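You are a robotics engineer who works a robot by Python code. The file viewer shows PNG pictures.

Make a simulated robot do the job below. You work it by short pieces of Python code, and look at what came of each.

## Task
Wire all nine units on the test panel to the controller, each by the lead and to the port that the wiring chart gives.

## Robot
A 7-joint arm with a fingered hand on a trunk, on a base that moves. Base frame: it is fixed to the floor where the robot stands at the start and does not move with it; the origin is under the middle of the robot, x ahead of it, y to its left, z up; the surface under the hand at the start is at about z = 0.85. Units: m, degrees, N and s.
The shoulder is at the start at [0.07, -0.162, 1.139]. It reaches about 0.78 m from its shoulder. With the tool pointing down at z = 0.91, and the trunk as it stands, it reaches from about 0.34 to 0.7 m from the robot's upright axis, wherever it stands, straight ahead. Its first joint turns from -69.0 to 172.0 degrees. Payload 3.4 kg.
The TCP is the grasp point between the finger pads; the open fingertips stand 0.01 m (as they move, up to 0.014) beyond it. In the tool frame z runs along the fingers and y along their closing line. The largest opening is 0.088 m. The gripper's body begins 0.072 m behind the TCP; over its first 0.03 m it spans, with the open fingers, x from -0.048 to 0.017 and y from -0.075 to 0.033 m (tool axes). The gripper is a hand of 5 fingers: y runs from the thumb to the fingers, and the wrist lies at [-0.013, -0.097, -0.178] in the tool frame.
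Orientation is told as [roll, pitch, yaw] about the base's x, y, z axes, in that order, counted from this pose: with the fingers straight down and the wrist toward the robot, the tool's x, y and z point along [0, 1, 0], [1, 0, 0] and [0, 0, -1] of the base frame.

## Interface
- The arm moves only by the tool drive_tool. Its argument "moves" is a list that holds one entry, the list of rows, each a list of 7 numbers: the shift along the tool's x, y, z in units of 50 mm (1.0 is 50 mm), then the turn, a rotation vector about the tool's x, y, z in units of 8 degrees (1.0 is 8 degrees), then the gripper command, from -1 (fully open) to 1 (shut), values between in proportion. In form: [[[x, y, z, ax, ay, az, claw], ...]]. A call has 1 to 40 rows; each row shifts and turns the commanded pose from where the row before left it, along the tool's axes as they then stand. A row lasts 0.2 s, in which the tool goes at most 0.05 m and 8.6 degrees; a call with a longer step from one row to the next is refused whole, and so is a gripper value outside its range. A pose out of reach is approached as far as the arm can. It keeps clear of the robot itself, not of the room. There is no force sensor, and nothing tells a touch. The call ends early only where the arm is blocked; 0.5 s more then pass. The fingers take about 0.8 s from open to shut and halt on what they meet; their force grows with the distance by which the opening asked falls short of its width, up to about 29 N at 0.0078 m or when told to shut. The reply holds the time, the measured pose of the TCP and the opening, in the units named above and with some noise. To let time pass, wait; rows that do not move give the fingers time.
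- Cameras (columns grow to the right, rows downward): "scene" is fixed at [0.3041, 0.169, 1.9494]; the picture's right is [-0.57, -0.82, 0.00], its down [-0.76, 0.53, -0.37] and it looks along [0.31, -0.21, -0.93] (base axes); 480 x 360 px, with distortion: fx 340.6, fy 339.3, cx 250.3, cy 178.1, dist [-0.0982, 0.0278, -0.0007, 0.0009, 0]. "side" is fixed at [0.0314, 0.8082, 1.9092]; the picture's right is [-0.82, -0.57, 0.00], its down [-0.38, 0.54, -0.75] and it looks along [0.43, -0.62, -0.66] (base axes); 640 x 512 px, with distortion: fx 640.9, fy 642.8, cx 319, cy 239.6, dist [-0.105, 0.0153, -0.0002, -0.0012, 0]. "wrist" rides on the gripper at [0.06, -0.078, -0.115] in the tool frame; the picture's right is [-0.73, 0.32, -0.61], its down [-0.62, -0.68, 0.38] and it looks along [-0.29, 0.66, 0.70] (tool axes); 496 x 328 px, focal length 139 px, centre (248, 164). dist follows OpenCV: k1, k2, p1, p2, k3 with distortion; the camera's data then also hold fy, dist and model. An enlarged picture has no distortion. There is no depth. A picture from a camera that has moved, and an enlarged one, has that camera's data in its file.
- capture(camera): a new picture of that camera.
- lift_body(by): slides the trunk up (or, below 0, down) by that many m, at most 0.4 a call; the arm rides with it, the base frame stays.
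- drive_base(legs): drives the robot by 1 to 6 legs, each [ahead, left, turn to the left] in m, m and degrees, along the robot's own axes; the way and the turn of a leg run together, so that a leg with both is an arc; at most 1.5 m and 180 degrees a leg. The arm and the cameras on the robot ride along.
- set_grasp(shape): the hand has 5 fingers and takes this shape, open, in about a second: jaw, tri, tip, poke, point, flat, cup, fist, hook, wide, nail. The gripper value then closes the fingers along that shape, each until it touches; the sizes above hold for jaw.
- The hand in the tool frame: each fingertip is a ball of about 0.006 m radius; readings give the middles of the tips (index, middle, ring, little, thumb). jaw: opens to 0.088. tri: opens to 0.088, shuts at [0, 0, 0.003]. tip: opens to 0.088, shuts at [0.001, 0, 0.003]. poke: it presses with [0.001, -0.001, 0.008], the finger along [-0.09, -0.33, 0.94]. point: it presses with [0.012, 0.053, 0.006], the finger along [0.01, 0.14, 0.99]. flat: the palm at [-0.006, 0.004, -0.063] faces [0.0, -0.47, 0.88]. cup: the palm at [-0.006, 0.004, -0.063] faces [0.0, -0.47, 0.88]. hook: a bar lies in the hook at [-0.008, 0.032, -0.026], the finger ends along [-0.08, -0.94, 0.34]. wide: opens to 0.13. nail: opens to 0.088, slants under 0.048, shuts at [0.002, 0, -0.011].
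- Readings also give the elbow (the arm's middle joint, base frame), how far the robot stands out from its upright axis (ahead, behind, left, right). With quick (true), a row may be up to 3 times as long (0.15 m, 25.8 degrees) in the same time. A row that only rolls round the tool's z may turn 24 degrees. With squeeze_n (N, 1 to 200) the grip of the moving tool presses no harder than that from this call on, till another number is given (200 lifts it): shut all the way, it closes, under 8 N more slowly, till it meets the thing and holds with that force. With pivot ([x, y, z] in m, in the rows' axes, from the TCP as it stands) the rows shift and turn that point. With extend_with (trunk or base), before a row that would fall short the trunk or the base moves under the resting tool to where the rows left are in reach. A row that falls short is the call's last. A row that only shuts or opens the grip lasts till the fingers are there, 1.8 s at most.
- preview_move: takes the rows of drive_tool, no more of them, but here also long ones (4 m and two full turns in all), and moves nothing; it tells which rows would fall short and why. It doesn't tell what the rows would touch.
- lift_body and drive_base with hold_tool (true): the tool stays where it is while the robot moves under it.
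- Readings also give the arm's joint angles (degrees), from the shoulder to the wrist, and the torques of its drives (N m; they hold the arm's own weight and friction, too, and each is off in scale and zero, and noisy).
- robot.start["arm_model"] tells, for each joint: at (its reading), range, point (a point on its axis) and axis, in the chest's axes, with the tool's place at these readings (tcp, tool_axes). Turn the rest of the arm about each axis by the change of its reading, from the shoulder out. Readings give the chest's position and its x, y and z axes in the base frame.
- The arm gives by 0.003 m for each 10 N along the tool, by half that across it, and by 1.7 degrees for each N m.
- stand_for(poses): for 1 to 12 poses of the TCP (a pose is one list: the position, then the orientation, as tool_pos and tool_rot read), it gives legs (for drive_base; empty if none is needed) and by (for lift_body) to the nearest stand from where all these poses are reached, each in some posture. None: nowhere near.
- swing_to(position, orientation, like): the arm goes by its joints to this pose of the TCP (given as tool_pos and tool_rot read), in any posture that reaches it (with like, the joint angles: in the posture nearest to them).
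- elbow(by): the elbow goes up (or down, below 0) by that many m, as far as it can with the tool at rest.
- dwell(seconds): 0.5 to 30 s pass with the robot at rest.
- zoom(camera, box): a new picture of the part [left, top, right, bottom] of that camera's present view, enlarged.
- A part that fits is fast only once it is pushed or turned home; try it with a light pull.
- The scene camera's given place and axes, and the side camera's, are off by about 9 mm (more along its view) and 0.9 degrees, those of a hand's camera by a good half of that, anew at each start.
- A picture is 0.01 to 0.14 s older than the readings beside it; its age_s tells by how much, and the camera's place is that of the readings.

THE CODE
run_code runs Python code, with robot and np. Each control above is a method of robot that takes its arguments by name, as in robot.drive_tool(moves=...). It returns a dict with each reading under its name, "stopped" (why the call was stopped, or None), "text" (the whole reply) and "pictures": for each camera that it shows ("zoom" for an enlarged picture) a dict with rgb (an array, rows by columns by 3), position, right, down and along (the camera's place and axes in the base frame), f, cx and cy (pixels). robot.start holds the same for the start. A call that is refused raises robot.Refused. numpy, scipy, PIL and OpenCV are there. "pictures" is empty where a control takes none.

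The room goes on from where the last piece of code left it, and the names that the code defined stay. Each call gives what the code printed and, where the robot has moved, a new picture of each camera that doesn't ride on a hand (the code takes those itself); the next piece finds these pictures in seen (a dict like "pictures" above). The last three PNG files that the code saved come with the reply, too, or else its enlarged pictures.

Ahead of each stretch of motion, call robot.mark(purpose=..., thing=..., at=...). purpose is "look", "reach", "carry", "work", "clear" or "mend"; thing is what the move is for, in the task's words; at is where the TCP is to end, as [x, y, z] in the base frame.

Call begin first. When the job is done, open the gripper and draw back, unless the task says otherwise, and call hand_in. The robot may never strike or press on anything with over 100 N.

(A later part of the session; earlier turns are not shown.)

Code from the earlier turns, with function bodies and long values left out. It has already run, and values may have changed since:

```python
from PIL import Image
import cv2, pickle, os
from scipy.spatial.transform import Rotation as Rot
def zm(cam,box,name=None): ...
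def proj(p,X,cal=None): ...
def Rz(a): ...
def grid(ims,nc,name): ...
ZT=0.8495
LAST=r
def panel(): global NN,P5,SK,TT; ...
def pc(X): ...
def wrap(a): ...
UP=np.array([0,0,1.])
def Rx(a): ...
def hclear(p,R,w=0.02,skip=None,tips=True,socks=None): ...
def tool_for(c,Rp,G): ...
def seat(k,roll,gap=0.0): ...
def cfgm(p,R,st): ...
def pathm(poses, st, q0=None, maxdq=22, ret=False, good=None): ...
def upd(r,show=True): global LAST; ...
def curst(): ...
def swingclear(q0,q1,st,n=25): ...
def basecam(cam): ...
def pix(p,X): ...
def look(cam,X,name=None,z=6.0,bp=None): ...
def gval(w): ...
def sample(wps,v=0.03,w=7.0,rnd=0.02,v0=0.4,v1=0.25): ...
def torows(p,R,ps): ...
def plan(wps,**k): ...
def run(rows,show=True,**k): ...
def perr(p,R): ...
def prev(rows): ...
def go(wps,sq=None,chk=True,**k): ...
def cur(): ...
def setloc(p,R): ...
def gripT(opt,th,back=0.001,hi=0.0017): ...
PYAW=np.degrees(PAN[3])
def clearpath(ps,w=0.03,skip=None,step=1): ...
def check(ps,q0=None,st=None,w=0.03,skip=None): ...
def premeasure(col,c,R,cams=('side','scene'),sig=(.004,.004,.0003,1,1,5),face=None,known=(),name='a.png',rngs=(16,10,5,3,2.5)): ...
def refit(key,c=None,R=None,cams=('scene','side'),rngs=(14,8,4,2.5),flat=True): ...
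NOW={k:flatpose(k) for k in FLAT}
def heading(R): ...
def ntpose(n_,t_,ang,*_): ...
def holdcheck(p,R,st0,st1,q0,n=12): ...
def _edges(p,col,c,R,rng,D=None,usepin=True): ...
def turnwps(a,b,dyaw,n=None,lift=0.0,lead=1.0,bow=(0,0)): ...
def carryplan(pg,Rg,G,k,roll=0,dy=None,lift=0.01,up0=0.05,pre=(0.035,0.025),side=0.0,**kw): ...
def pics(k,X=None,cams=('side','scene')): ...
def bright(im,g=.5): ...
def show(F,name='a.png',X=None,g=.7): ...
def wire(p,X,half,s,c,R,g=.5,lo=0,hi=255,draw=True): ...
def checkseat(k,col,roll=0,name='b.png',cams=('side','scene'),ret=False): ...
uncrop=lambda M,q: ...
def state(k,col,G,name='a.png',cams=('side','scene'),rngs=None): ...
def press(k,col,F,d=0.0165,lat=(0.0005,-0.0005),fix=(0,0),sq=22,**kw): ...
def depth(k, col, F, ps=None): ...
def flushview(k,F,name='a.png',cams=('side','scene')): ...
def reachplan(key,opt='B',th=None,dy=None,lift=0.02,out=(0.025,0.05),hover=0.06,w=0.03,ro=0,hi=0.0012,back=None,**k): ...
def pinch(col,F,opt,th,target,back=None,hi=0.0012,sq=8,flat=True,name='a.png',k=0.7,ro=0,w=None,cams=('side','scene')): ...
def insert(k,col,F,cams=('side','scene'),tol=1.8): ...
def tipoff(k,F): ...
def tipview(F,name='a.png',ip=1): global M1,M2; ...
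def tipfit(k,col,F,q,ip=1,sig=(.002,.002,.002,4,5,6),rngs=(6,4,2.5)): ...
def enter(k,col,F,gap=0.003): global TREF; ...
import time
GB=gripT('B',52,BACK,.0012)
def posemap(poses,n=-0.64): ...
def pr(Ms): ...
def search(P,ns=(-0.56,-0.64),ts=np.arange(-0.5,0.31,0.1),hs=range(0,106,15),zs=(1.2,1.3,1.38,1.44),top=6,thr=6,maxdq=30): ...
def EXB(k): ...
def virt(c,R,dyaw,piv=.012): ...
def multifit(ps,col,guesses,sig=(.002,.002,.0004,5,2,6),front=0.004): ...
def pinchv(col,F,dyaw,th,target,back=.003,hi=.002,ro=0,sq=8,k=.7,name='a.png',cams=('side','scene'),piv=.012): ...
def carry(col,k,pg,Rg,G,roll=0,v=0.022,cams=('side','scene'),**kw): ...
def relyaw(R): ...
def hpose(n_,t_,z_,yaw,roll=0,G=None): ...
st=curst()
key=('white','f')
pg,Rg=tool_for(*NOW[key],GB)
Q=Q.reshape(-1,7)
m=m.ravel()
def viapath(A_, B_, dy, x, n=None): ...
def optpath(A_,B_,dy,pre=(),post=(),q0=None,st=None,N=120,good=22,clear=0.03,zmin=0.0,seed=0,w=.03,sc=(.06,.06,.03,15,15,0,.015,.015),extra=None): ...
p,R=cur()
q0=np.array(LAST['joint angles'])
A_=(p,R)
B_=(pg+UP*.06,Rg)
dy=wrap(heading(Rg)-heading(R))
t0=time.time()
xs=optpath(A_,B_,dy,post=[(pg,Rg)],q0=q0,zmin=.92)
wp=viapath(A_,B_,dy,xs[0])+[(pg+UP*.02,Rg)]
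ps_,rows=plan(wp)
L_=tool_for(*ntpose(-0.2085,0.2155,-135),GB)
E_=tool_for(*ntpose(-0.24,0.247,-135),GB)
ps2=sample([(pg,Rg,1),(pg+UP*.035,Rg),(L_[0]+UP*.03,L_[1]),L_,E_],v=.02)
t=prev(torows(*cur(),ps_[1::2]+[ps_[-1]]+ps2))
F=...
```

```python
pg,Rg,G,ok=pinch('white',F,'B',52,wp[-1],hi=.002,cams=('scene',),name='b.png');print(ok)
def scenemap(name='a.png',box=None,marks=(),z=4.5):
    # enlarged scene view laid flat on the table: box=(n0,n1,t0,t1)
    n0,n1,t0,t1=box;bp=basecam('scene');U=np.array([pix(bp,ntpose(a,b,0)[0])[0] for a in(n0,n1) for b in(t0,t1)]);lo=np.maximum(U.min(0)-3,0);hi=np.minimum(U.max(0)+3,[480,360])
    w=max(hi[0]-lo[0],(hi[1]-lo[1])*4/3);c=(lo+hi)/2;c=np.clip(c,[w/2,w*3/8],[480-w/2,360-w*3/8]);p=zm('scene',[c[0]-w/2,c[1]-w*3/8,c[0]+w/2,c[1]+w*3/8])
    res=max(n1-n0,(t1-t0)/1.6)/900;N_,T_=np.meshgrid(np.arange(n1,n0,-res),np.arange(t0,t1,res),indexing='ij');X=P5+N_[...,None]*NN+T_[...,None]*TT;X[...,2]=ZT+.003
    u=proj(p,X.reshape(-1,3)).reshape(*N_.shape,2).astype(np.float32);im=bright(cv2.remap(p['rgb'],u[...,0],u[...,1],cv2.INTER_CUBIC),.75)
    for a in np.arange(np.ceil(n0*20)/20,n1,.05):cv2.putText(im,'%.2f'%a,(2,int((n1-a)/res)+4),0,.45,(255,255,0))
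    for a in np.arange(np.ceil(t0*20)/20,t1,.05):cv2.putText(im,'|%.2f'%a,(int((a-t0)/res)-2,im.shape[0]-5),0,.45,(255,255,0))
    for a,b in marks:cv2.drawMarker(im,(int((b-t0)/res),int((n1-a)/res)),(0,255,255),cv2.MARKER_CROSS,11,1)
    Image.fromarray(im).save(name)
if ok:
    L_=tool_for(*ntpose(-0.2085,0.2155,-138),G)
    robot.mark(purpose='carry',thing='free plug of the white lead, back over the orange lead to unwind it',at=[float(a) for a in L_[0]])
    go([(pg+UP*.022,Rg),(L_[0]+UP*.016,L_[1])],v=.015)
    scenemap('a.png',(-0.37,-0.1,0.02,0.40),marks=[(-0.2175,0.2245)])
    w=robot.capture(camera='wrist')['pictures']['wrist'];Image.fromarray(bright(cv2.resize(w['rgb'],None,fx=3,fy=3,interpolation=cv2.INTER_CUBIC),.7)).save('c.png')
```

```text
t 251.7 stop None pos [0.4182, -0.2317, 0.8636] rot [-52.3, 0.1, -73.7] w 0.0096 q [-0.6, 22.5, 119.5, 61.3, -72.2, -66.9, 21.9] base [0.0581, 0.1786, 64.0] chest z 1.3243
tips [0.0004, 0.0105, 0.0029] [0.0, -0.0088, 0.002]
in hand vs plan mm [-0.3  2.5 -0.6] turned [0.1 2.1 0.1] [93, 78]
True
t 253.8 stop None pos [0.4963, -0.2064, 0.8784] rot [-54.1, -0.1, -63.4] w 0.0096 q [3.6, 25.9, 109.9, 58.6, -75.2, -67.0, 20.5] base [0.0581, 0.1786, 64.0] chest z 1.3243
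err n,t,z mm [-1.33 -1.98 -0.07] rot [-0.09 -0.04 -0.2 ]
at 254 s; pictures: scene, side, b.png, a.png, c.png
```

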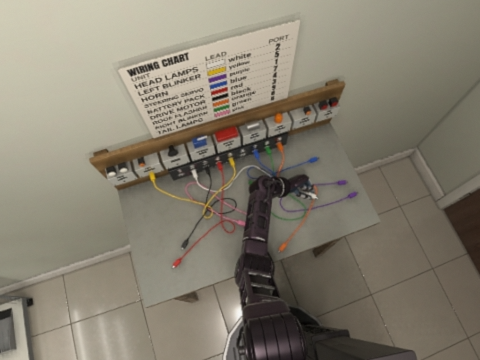

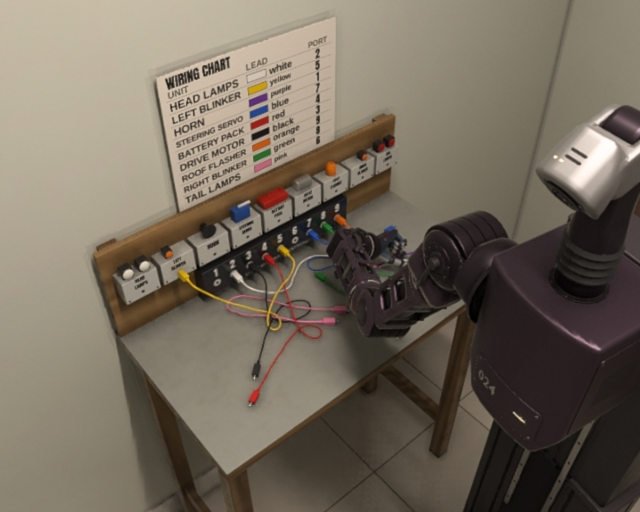

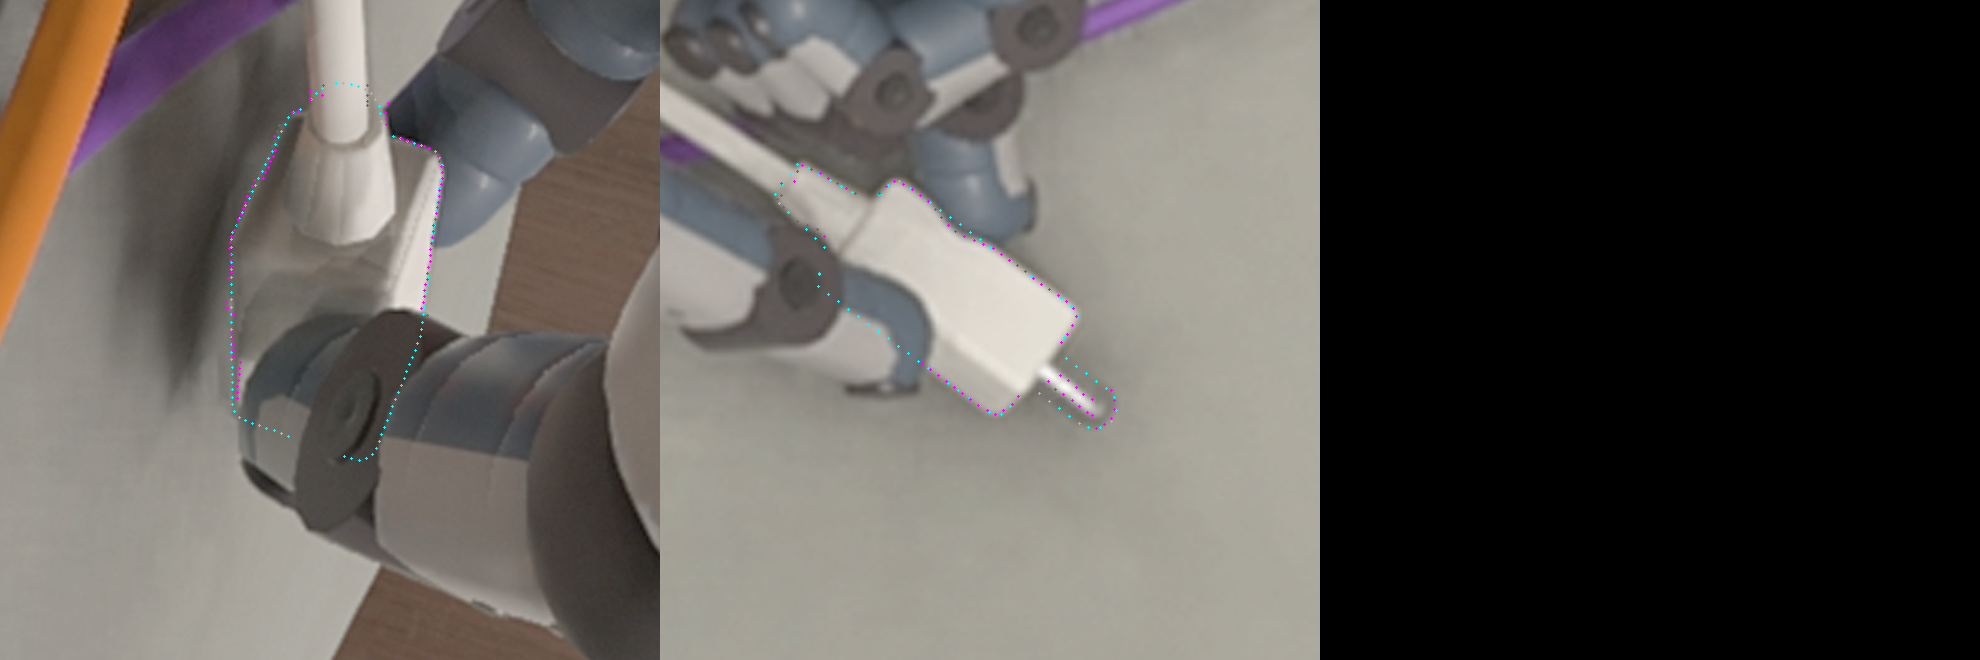

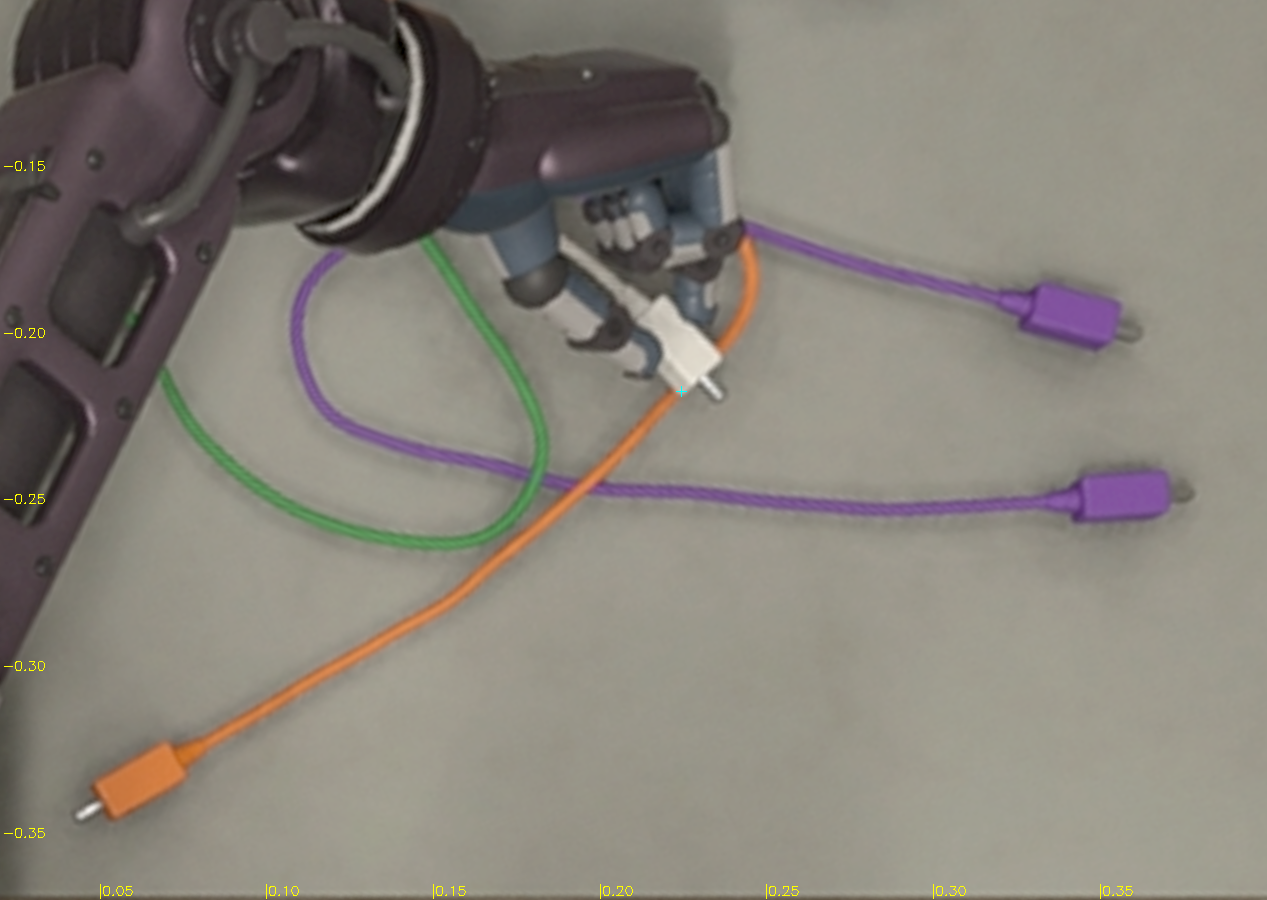

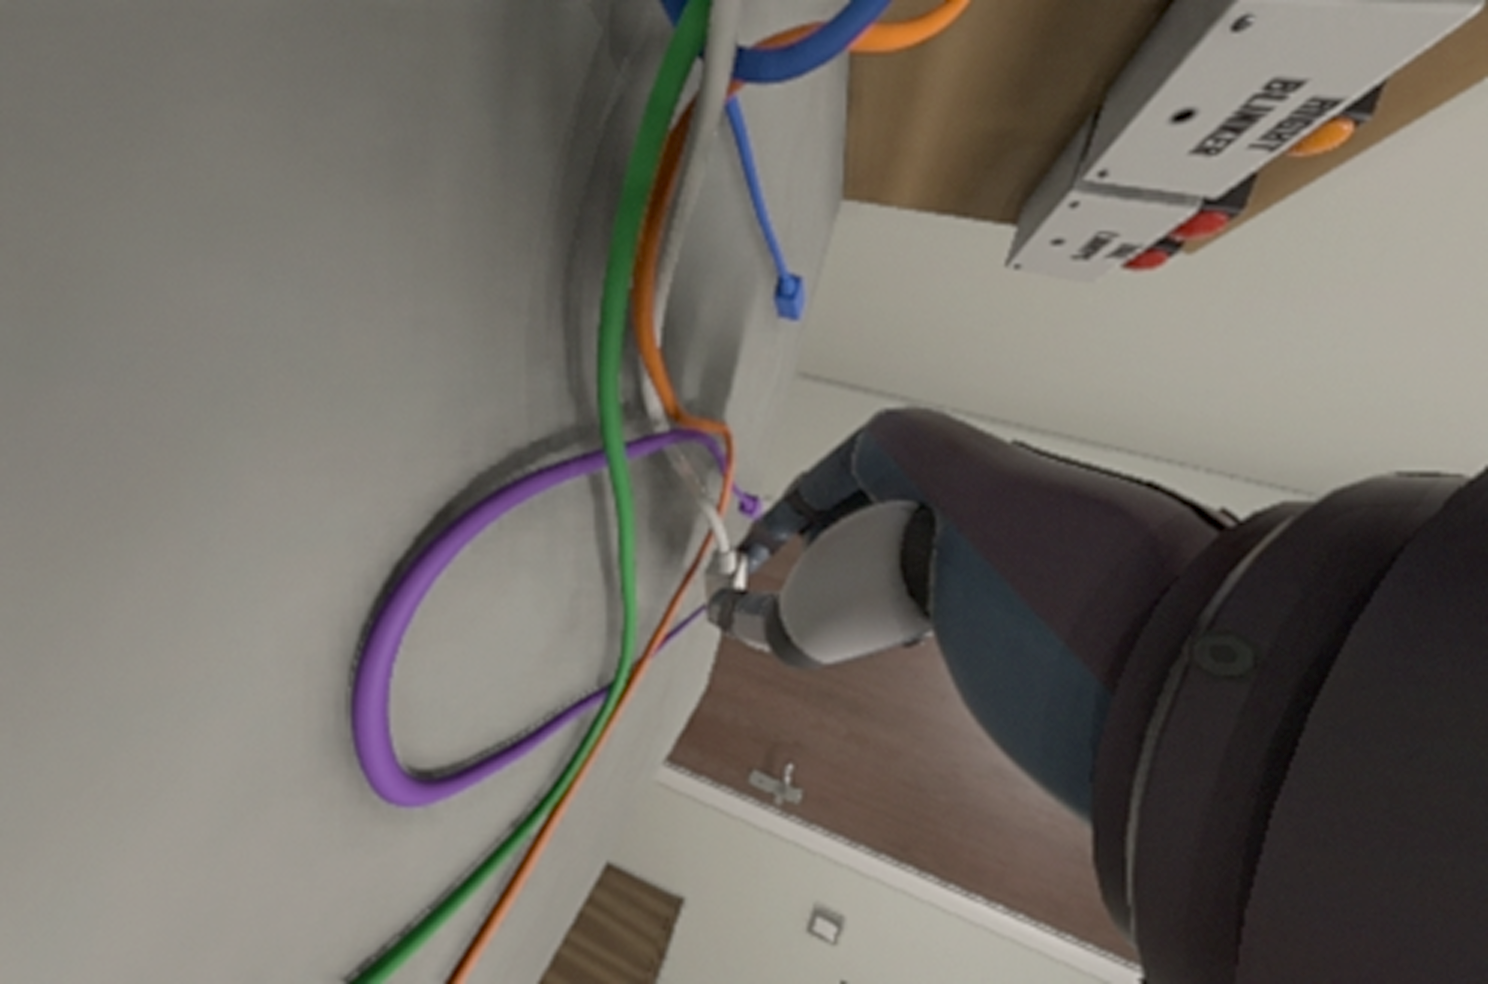

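```python
c_,R_=ntpose(-0.1965,0.2045,-138);L_=tool_for(c_+UP*.0003,R_,G)
go([(L_[0]+UP*.008,L_[1]),L_],v=.008,rnd=.006)
scenemap('a.png',(-0.30,-0.1,0.08,0.34))
w=robot.capture(camera='wrist')['pictures']['wrist'];Image.fromarray(bright(cv2.resize(w['rgb'],None,fx=3,fy=3,interpolation=cv2.INTER_CUBIC),.7)).save('c.png')
```

```text
t 255.8 stop None pos [0.5123, -0.2027, 0.8632] rot [-54.1, -0.1, -63.4] w 0.0096 q [2.6, 29.4, 108.4, 48.2, -77.1, -67.1, 28.1] base [0.0581, 0.1786, 64.0] chest z 1.3243
err n,t,z mm [ 0.19  1.47 -0.57] rot [-0.11 -0.07 -0.18]
at 256 s; pictures: scene, side, a.png, c.png
```

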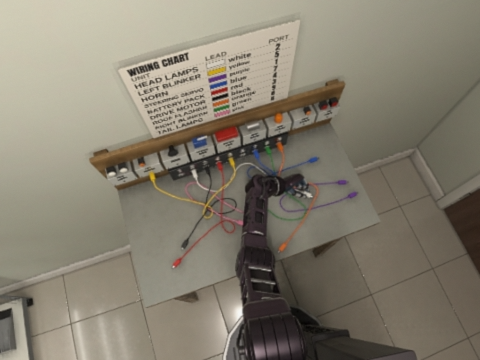

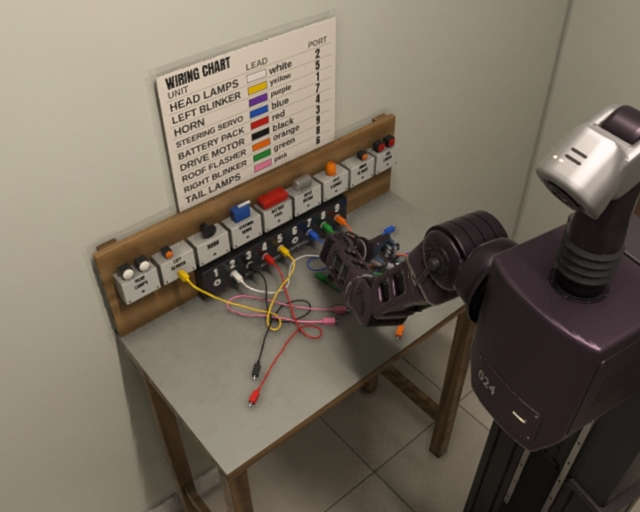

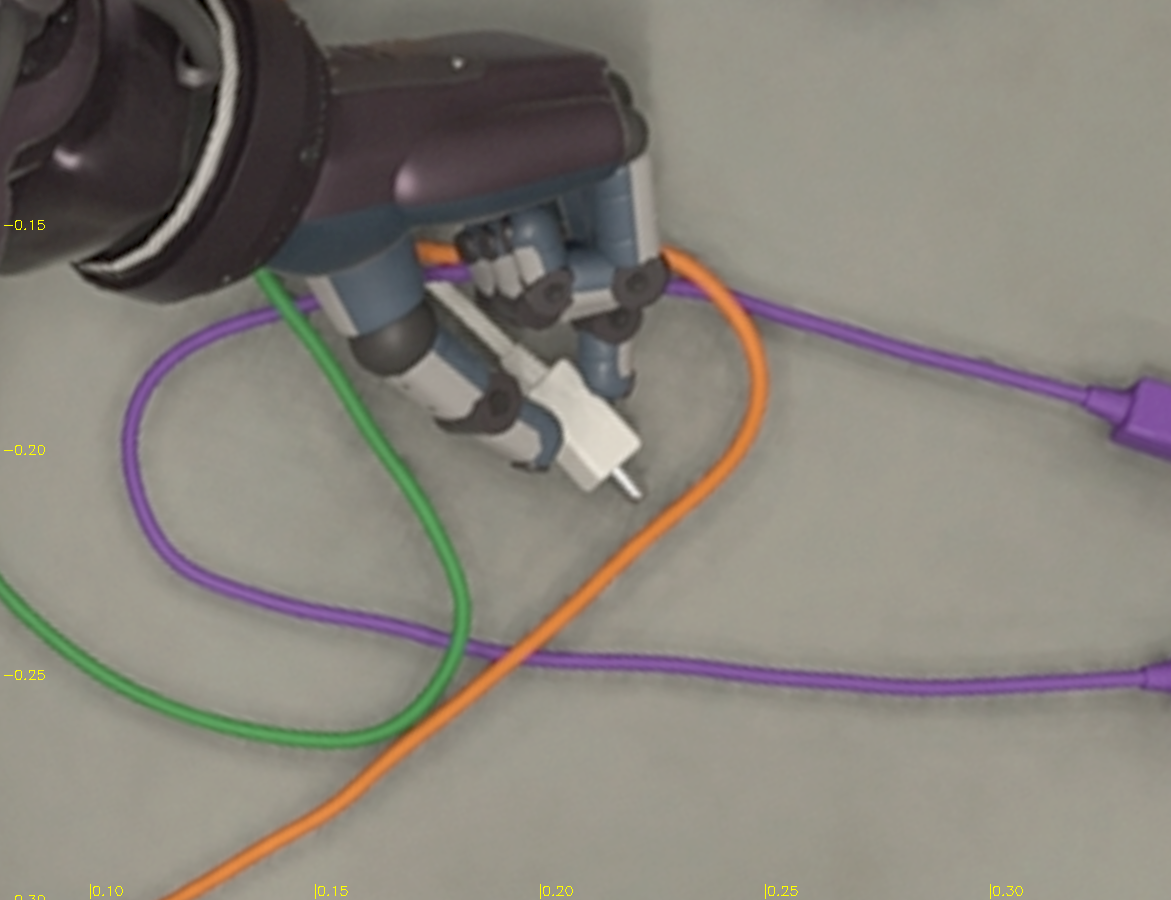

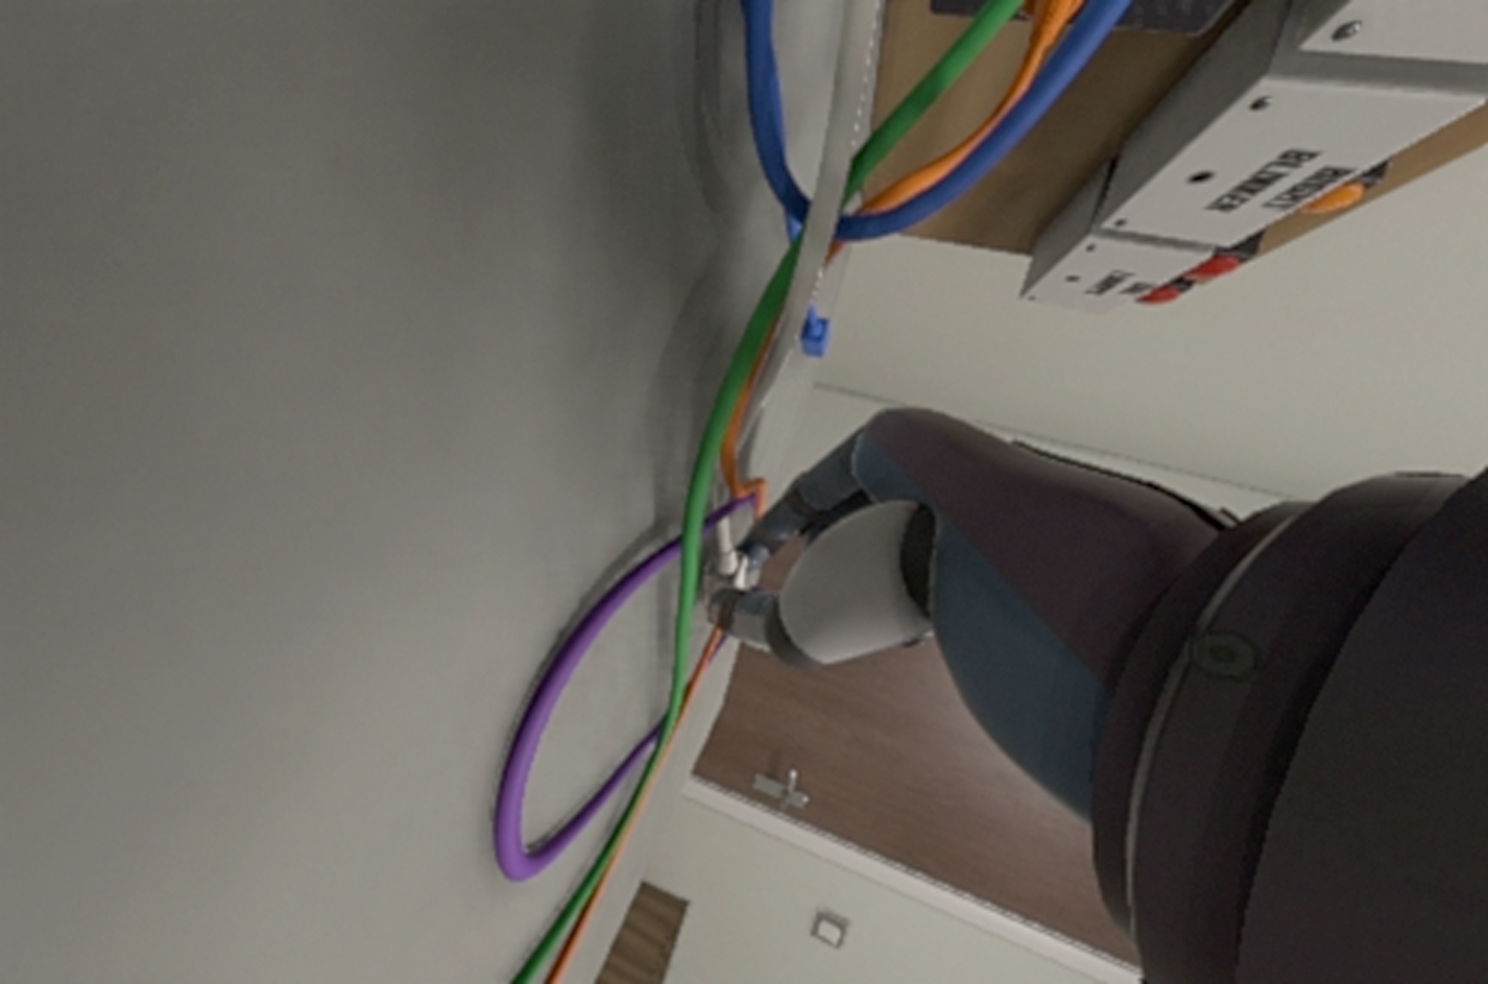

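```python
ims=refit(('orange','f'),*NOW[('orange','f')],cams=('scene',));p,R=cur();NOW[('white','f')]=(p+R@G[0],Rz(PYAW-138))
c,Rp=NOW[('orange','f')];st=curst();q0=np.array(LAST['joint angles'])
def opath(GA,yend=105,end=(-0.33,-0.06)):
    def P(n_,t_,h,yaw,pitch=0):X=ntpose(n_,t_,0)[0]+UP*h;return tool_for(X,Rz(PYAW+yaw)@Rot.from_euler('y',pitch,degrees=True).as_matrix(),GA)
    y0=relyaw(Rp);n0,t0,_=pc(c)
    return [P(n0,t0,0,y0),P(n0+.005,t0+.01,.06,y0),P(-0.29,0.15,.17,y0+10,-20),P(-0.24,0.17,.265,y0+15,-40),P(-0.27,0.07,.245,y0+10,-35),P(-0.315,-0.01,.14,y0,-18),P(*end,.03,yend),P(*end,0,yend)]
for th in (0,15,30,45):
    GA=gripT('A',th,0.002,.0015);W_=opath(GA);ps_=sample([(*W_[0],1)]+W_[1:],v=.04,w=10)
    print(th,[round(cfgm(a,b,st)[1].max()) if cfgm(a,b,st)[0] is not None else -99 for a,b in W_],round(pathm([(a,b) for a,b,g in ps_],st,maxdq=28)),np.round(clearpath(ps_,w=.012),3))
```

```text
('orange', 'f') n,t,z [-0.3351  0.0612  0.8586] rpy [ -0.7  -0.1 104.8] rel yaw 120 moved 0.2 [88]
0 [9, -1, -3, -12, 6, 9, 2, 7] -99 [ 0.001  5.    19.   ]
15 [11, 2, -2, -99, 5, 0, 5, 11] -99 [ 0.001  5.    19.   ]
30 [9, 2, -8, -99, -5, -3, 5, 11] -99 [ 0.  5. 19.]
45 [10, -1, -99, -99, -18, 1, 5, 9] -99 [-0. 14. 19.]
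at 256 s; pictures: 1457_zoom.png
```

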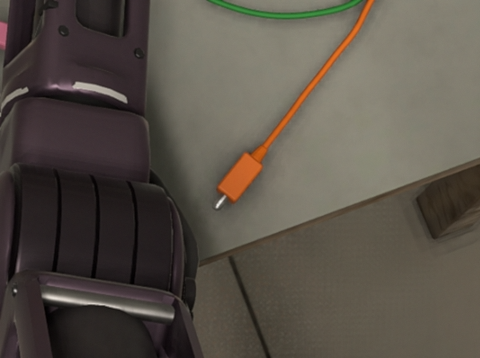

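```python
def bestq(p,R,st):
    Q,m=cfgm(p,R,st)
    if Q is None:return -99,None
    i=np.unravel_index(m.argmax(),m.shape);return round(m[i]),Q[i].round().astype(int).tolist()
for z in (1.25,1.325,1.39,1.44):
  s=[*st[:3],z]
  for opt in 'AB':
    print(z,opt,[(th,)+bestq(*tool_for(c,Rp,gripT(opt,th,0.002,.0015)),s) for th in (-30,0,25,45)])
```

```text
1.25 A [(-30, -13, [92, 105, 160, 134, -28, -93, 133]), (0, -3, [86, 95, 147, 121, 123, 84, 0]), (25, -1, [92, 103, 141, 102, 97, 82, 30]), (45, -3, [96, 117, 150, 82, -107, -81, -125])]
1.25 B [(-30, 28, [-26, 99, -61, 116, 93, -45, -110]), (0, 34, [-23, 105, -80, 110, -25, 25, -16]), (25, 33, [7, 100, -114, 93, 3, 48, -62]), (45, 7, [-49, 88, -68, 74, 17, 74, -86])]
1.325 A [(-30, -3, [-67, 62, -30, 118, -29, -84, 124]), (0, 9, [113, 107, 132, 108, 125, 72, -6]), (25, 11, [110, 115, 136, 88, -87, -69, -149]), (45, 10, [-56, 7, 57, 64, 130, -67, -61])]
1.325 B [(-30, 32, [14, 84, -99, 102, -89, 49, 68]), (0, 6, [43, 28, 139, 97, -84, -75, 91]), (25, 32, [-9, 85, -100, 79, 9, 49, -64]), (45, 5, [-45, 71, -53, 55, -2, 76, -71])]
1.39 A [(-30, 7, [-58, 50, -29, 103, -32, -74, 117]), (0, 18, [125, 117, 129, 93, 124, 63, -8]), (25, 17, [127, 124, 126, 71, -90, -64, -144]), (45, 13, [-52, 26, 13, 35, -1, 68, 91])]
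1.39 B [(-30, 36, [14, 72, -103, 86, -83, 45, 62]), (0, 50, [-8, 79, -88, 82, -38, 31, -4]), (25, 28, [-22, 72, -79, 62, -2, 53, -55]), (45, -99, None)]
1.44 A [(-30, 15, [-51, 41, -28, 89, -36, -66, 114]), (0, 22, [-43, 56, -60, 80, 124, 59, -4]), (25, 22, [-44, 7, 55, 52, 120, -50, -78]), (45, -99, None)]
1.44 B [(-30, 37, [14, 62, -105, 70, 106, -44, -126]), (0, 47, [0, 68, -98, 67, -28, 34, -12]), (25, 20, [-15, 59, -85, 40, -2, 61, -54]), (45, -99, None)]
at 256 s; pictures: none, as the robot has not moved
```

```python
ims=refit(('purple',0),*ntpose(-0.194,0.342,-103),cams=('scene',))+refit(('purple',1),*NOW[('purple',1)],cams=('scene',));grid(ims,2,'b.png')
def P_(n_,t_,h,yaw,pitch=0,roll=0,G=None):
    X=ntpose(n_,t_,0)[0]+UP*h;return tool_for(X,Rz(PYAW+yaw)@Rot.from_euler('y',pitch,degrees=True).as_matrix()@Rx(roll),GB if G is None else G)
key=('purple',0);p,R=cur();pg,Rg=tool_for(*NOW[key],GB)
wp=[(p+UP*.04,R,gval(.028))]+turnwps((p+UP*.04,R),(pg+UP*.05,Rg),wrap(heading(Rg)-heading(R)),lift=.01)+[(pg+UP*.02,Rg)]
ps_,rows=plan(wp);qs=check(ps_);print(prev(rows))
n0,t0,_=pc(NOW[key][0]);y0=relyaw(NOW[key][1])
SW=[P_(n0,t0-.005,.04,y0),P_(-0.25,0.305,.075,-115,-8),P_(-0.305,0.24,.09,-132,-10),P_(-0.315,0.185,.10,-140,-10)]
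ps2=sample([(pg,Rg,1)]+SW,v=.025);qs2=check(ps2,qs[-1],w=.012)
pa,Ra=tool_for(*seat('P1',0,0.019),GB);B_=(pa-NN*.04+UP*.04,Ra)
xs=optpath(SW[-1],B_,wrap(heading(Ra)-heading(SW[-1][1])),post=[(pa,Ra),tool_for(*seat('P1',0,0),GB)],q0=qs2[-1],zmin=.93,w=.012)
for x in xs[:3]:
    ps3=sample([(*SW[-1],1)]+viapath(SW[-1],B_,wrap(heading(Ra)-heading(SW[-1][1])),x)+[(pa,Ra)],v=.035,w=9)
    allp=ps_[1::3]+[ps_[-1]]+ps2[1::2]+[ps2[-1]]+ps3;print(len(allp),prev(torows(p,R,allp[:40]))[:200])
```

```text
('purple', 0) n,t,z [-0.1956  0.341   0.8586] rpy [   0.6    0.5 -122.3] rel yaw -107 moved 1.8 [79]
('purple', 1) n,t,z [-0.2499  0.3546  0.8586] rpy [   1.4    0.4 -101.2] rel yaw -86 moved 0.2 [76]
rows 9 clear 0.0171 sphere 0 row 0 margin 21 [-16.  19. 117.  60. -37. -35. -13.]
every row is in reach
rows 12 clear 0.0141 sphere 0 row 0 margin 21 [ 23.  13. 120.  99. -86. -59.  -6.]
best [10.792 24.99   0.036  0.443] [ 0.053  0.002 -0.011  1.947  1.24   0.    -0.01   0.004]
30 every row is in reach
30 every row is in reach
30 every row is in reach
at 256 s; pictures: scene, side, b.png
```

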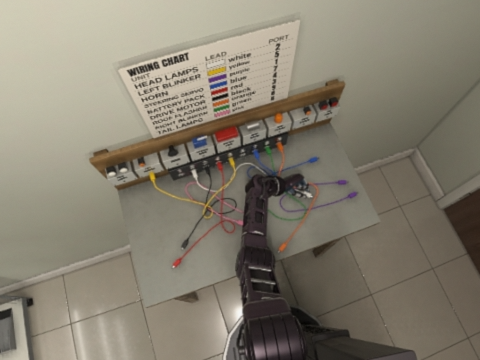

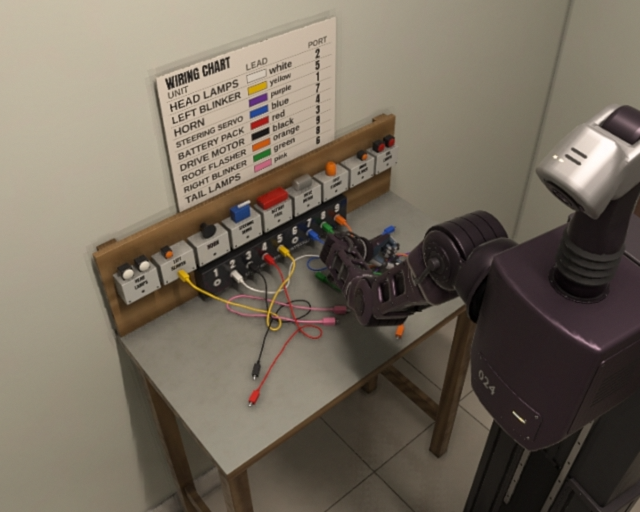

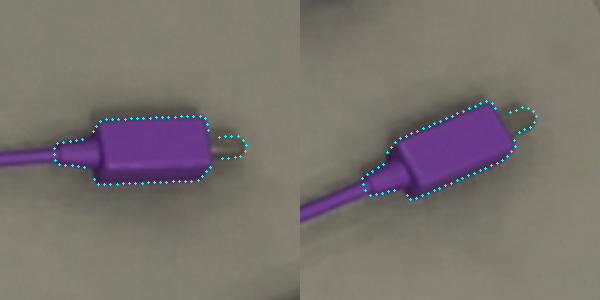

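```python
robot.mark(purpose='clear',thing='free plug of the white lead',at=[float(a) for a in p+UP*.04])
run([[0,0,0,0,0,0,gval(.028)]],show=False);setloc(p,R)
robot.mark(purpose='reach',thing='plug of the purple lead',at=[float(a) for a in pg])
if go(wp):
    F=premeasure('purple',*NOW[key],cams=('scene',),name='b.png');perr(*wp[-1][:2]);scenemap('a.png',(-0.37,-0.03,-0.1,0.42))
```

```text
t 259.7 stop None pos [0.4765, -0.3325, 0.8826] rot [-52.0, 0.2, -31.9] w 0.0284 q [-15.0, 19.3, 118.6, 61.0, -37.0, -34.1, -15.8] base [0.0581, 0.1786, 64.0] chest z 1.3252
err n,t,z mm [ 0.44 -0.07  0.74] rot [0.16 0.17 0.32]
cam shift [0.83 0.2  0.24] sd [0.34 0.3  0.64] face [(0, None)]
plug [('wrist', 123, 0.09), ('scene', 47, 0.1)] sd [0.12 0.22 0.29 0.63 0.33 0.36]
plug moved mm [ 4.   0.6 -0. ] turned [ 0.2 -0.   1.8]
err n,t,z mm [ 1.18 -0.16  1.4 ] rot [0.21 0.17 0.29]
at 260 s; pictures: scene, side, b.png, a.png
```

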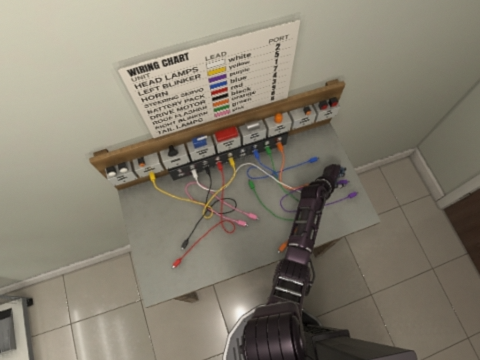

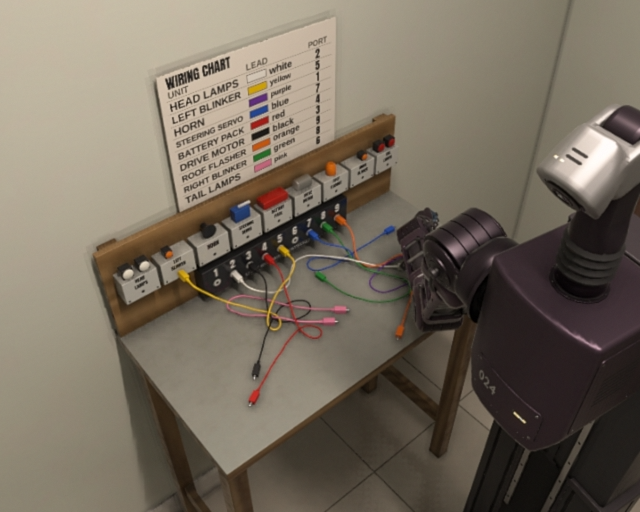

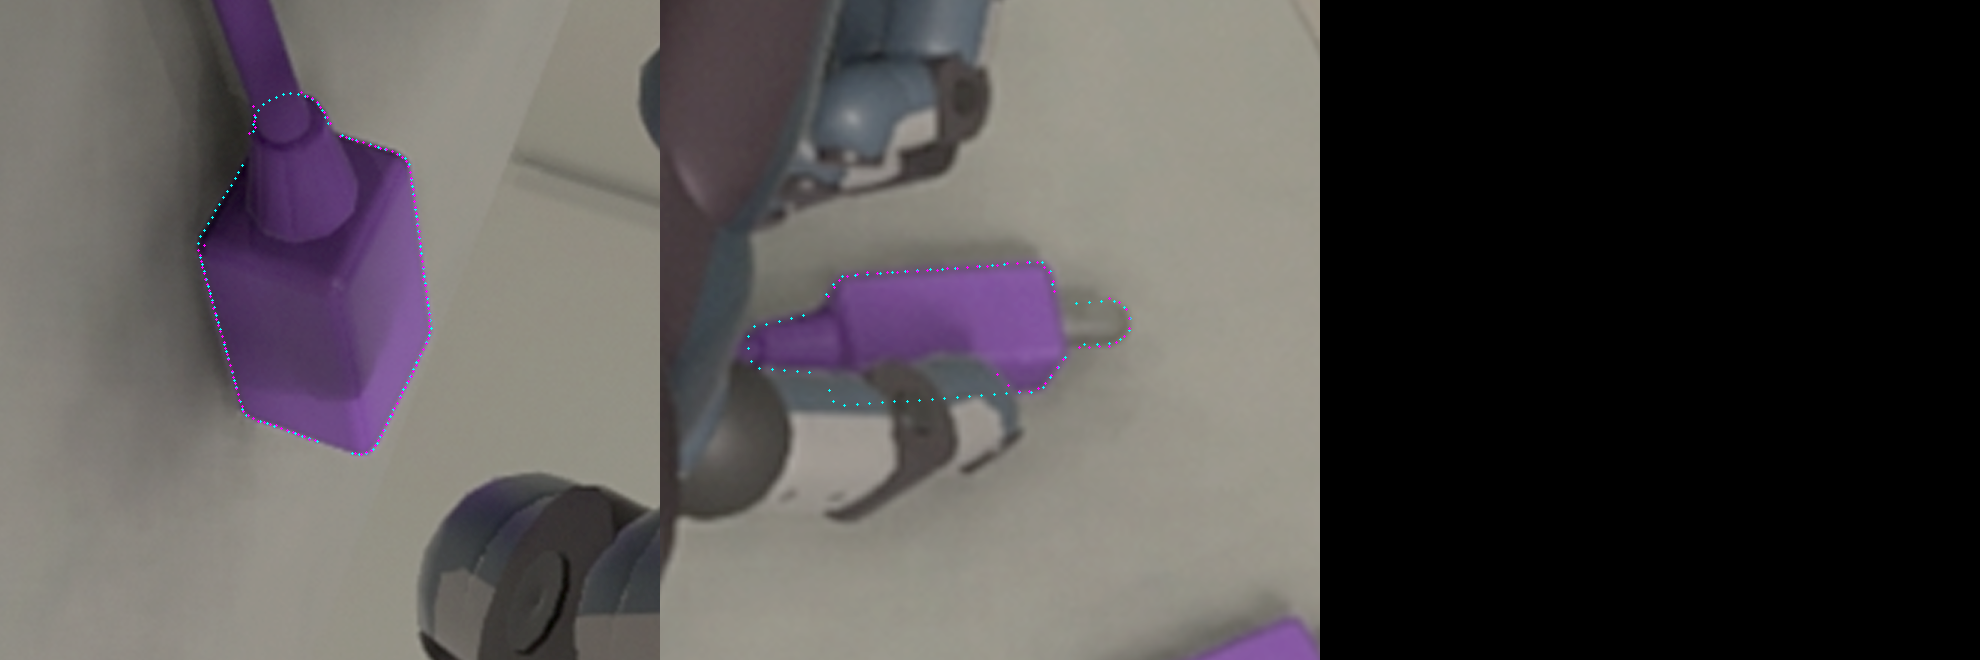

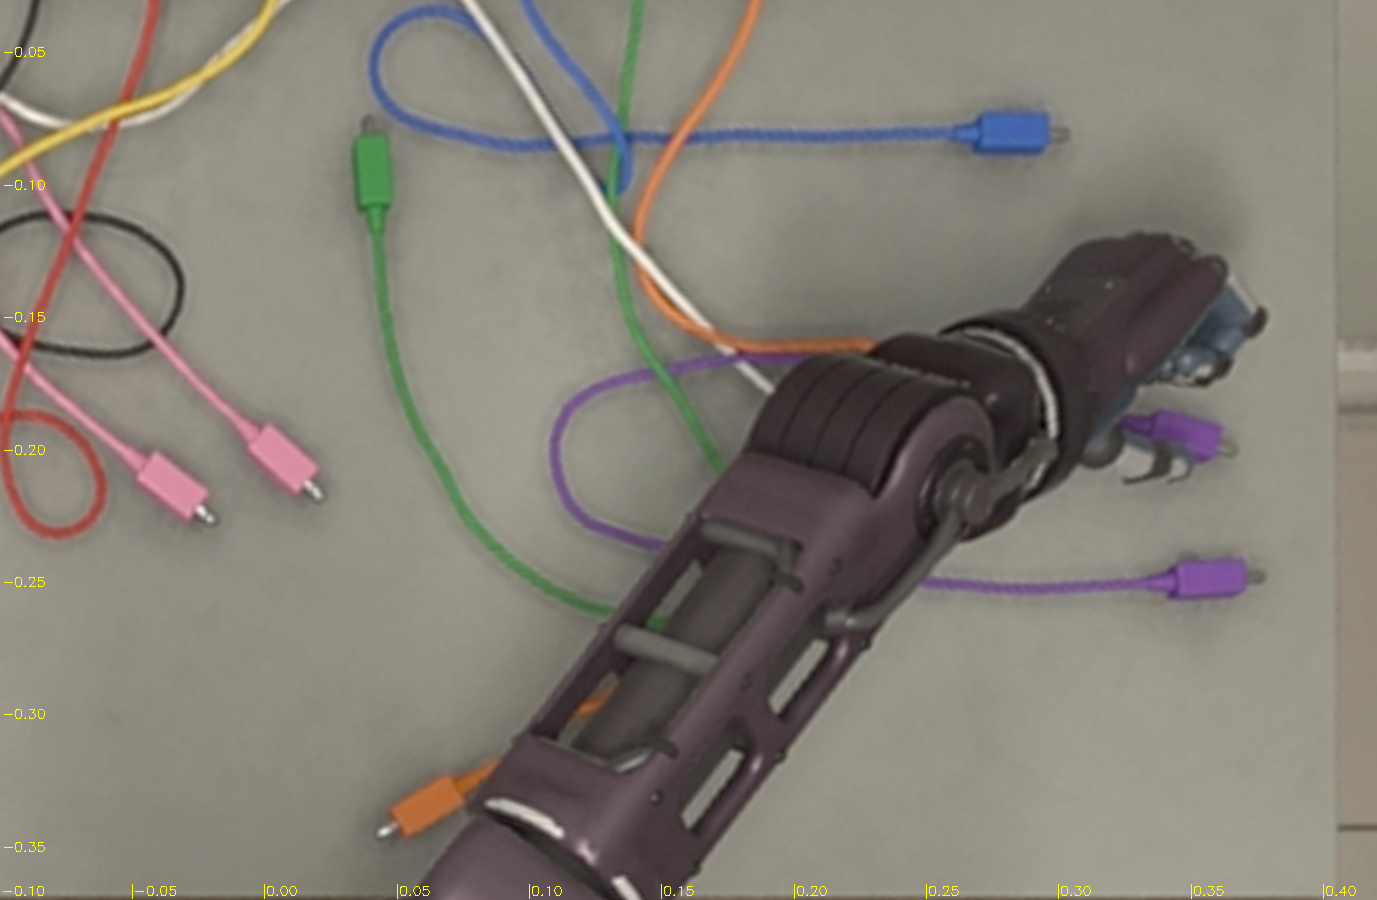

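```python
pg,Rg,G,ok=pinch('purple',F,'B',52,wp[-1],cams=('scene',),name='b.png');print(ok)
def wristpic(name='c.png'):
    w=robot.capture(camera='wrist')['pictures']['wrist'];Image.fromarray(bright(cv2.resize(w['rgb'],None,fx=3,fy=3,interpolation=cv2.INTER_CUBIC),.7)).save(name)
def twoviews(X,name='a.png',z=3.5):
    a=look('side',X,z=z);b=look('scene',X,z=z*1.15)
    A=cv2.resize(a['rgb'],(1000,800),interpolation=cv2.INTER_CUBIC);B=cv2.resize(b['rgb'][:,60:420],(800,800),interpolation=cv2.INTER_CUBIC);Image.fromarray(bright(np.hstack([A,B]),.65)).save(name)
if ok:
    n0,t0,_=pc(pg+Rg@G[0]);y0=relyaw(Rg@G[1])
    robot.mark(purpose='carry',thing='plug of the purple lead to port 1, lifting the orange lead over the white plug on the way',at=[float(a) for a in tool_for(*seat('P1',0),G)[0]])
    go([P_(n0,t0-.005,.04,y0,G=G),P_(-0.245,0.305,.08,-115,-8,G=G),P_(-0.285,0.262,.095,-127,-10,G=G)],v=.02)
    twoviews(ntpose(-0.22,0.18,0)[0]);wristpic()
```

```text
t 262.9 stop None pos [0.4747, -0.3359, 0.861] rot [-51.9, -0.1, -30.6] w 0.0079 q [-15.9, 19.9, 119.2, 54.5, -40.3, -28.3, -11.7] base [0.0581, 0.1786, 64.0] chest z 1.3253
tips [0.0011, 0.0094, 0.0043] [0.0001, -0.0106, 0.0023]
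in hand vs plan mm [0.1 0.2 0.2] turned [ 0.3 -0.1  0.7] [45, 57]
True
t 265.6 stop None pos [0.4118, -0.2352, 0.955] rot [-61.8, -0.3, -52.6] w 0.0072 q [3.8, 10.3, 115.9, 94.0, -63.1, -58.4, -11.8] base [0.0581, 0.1786, 64.0] chest z 1.3243
err n,t,z mm [-0.19  0.79 -0.95] rot [-0.27 -0.35  0.22]
at 266 s; pictures: scene, side, b.png, a.png, c.png
```

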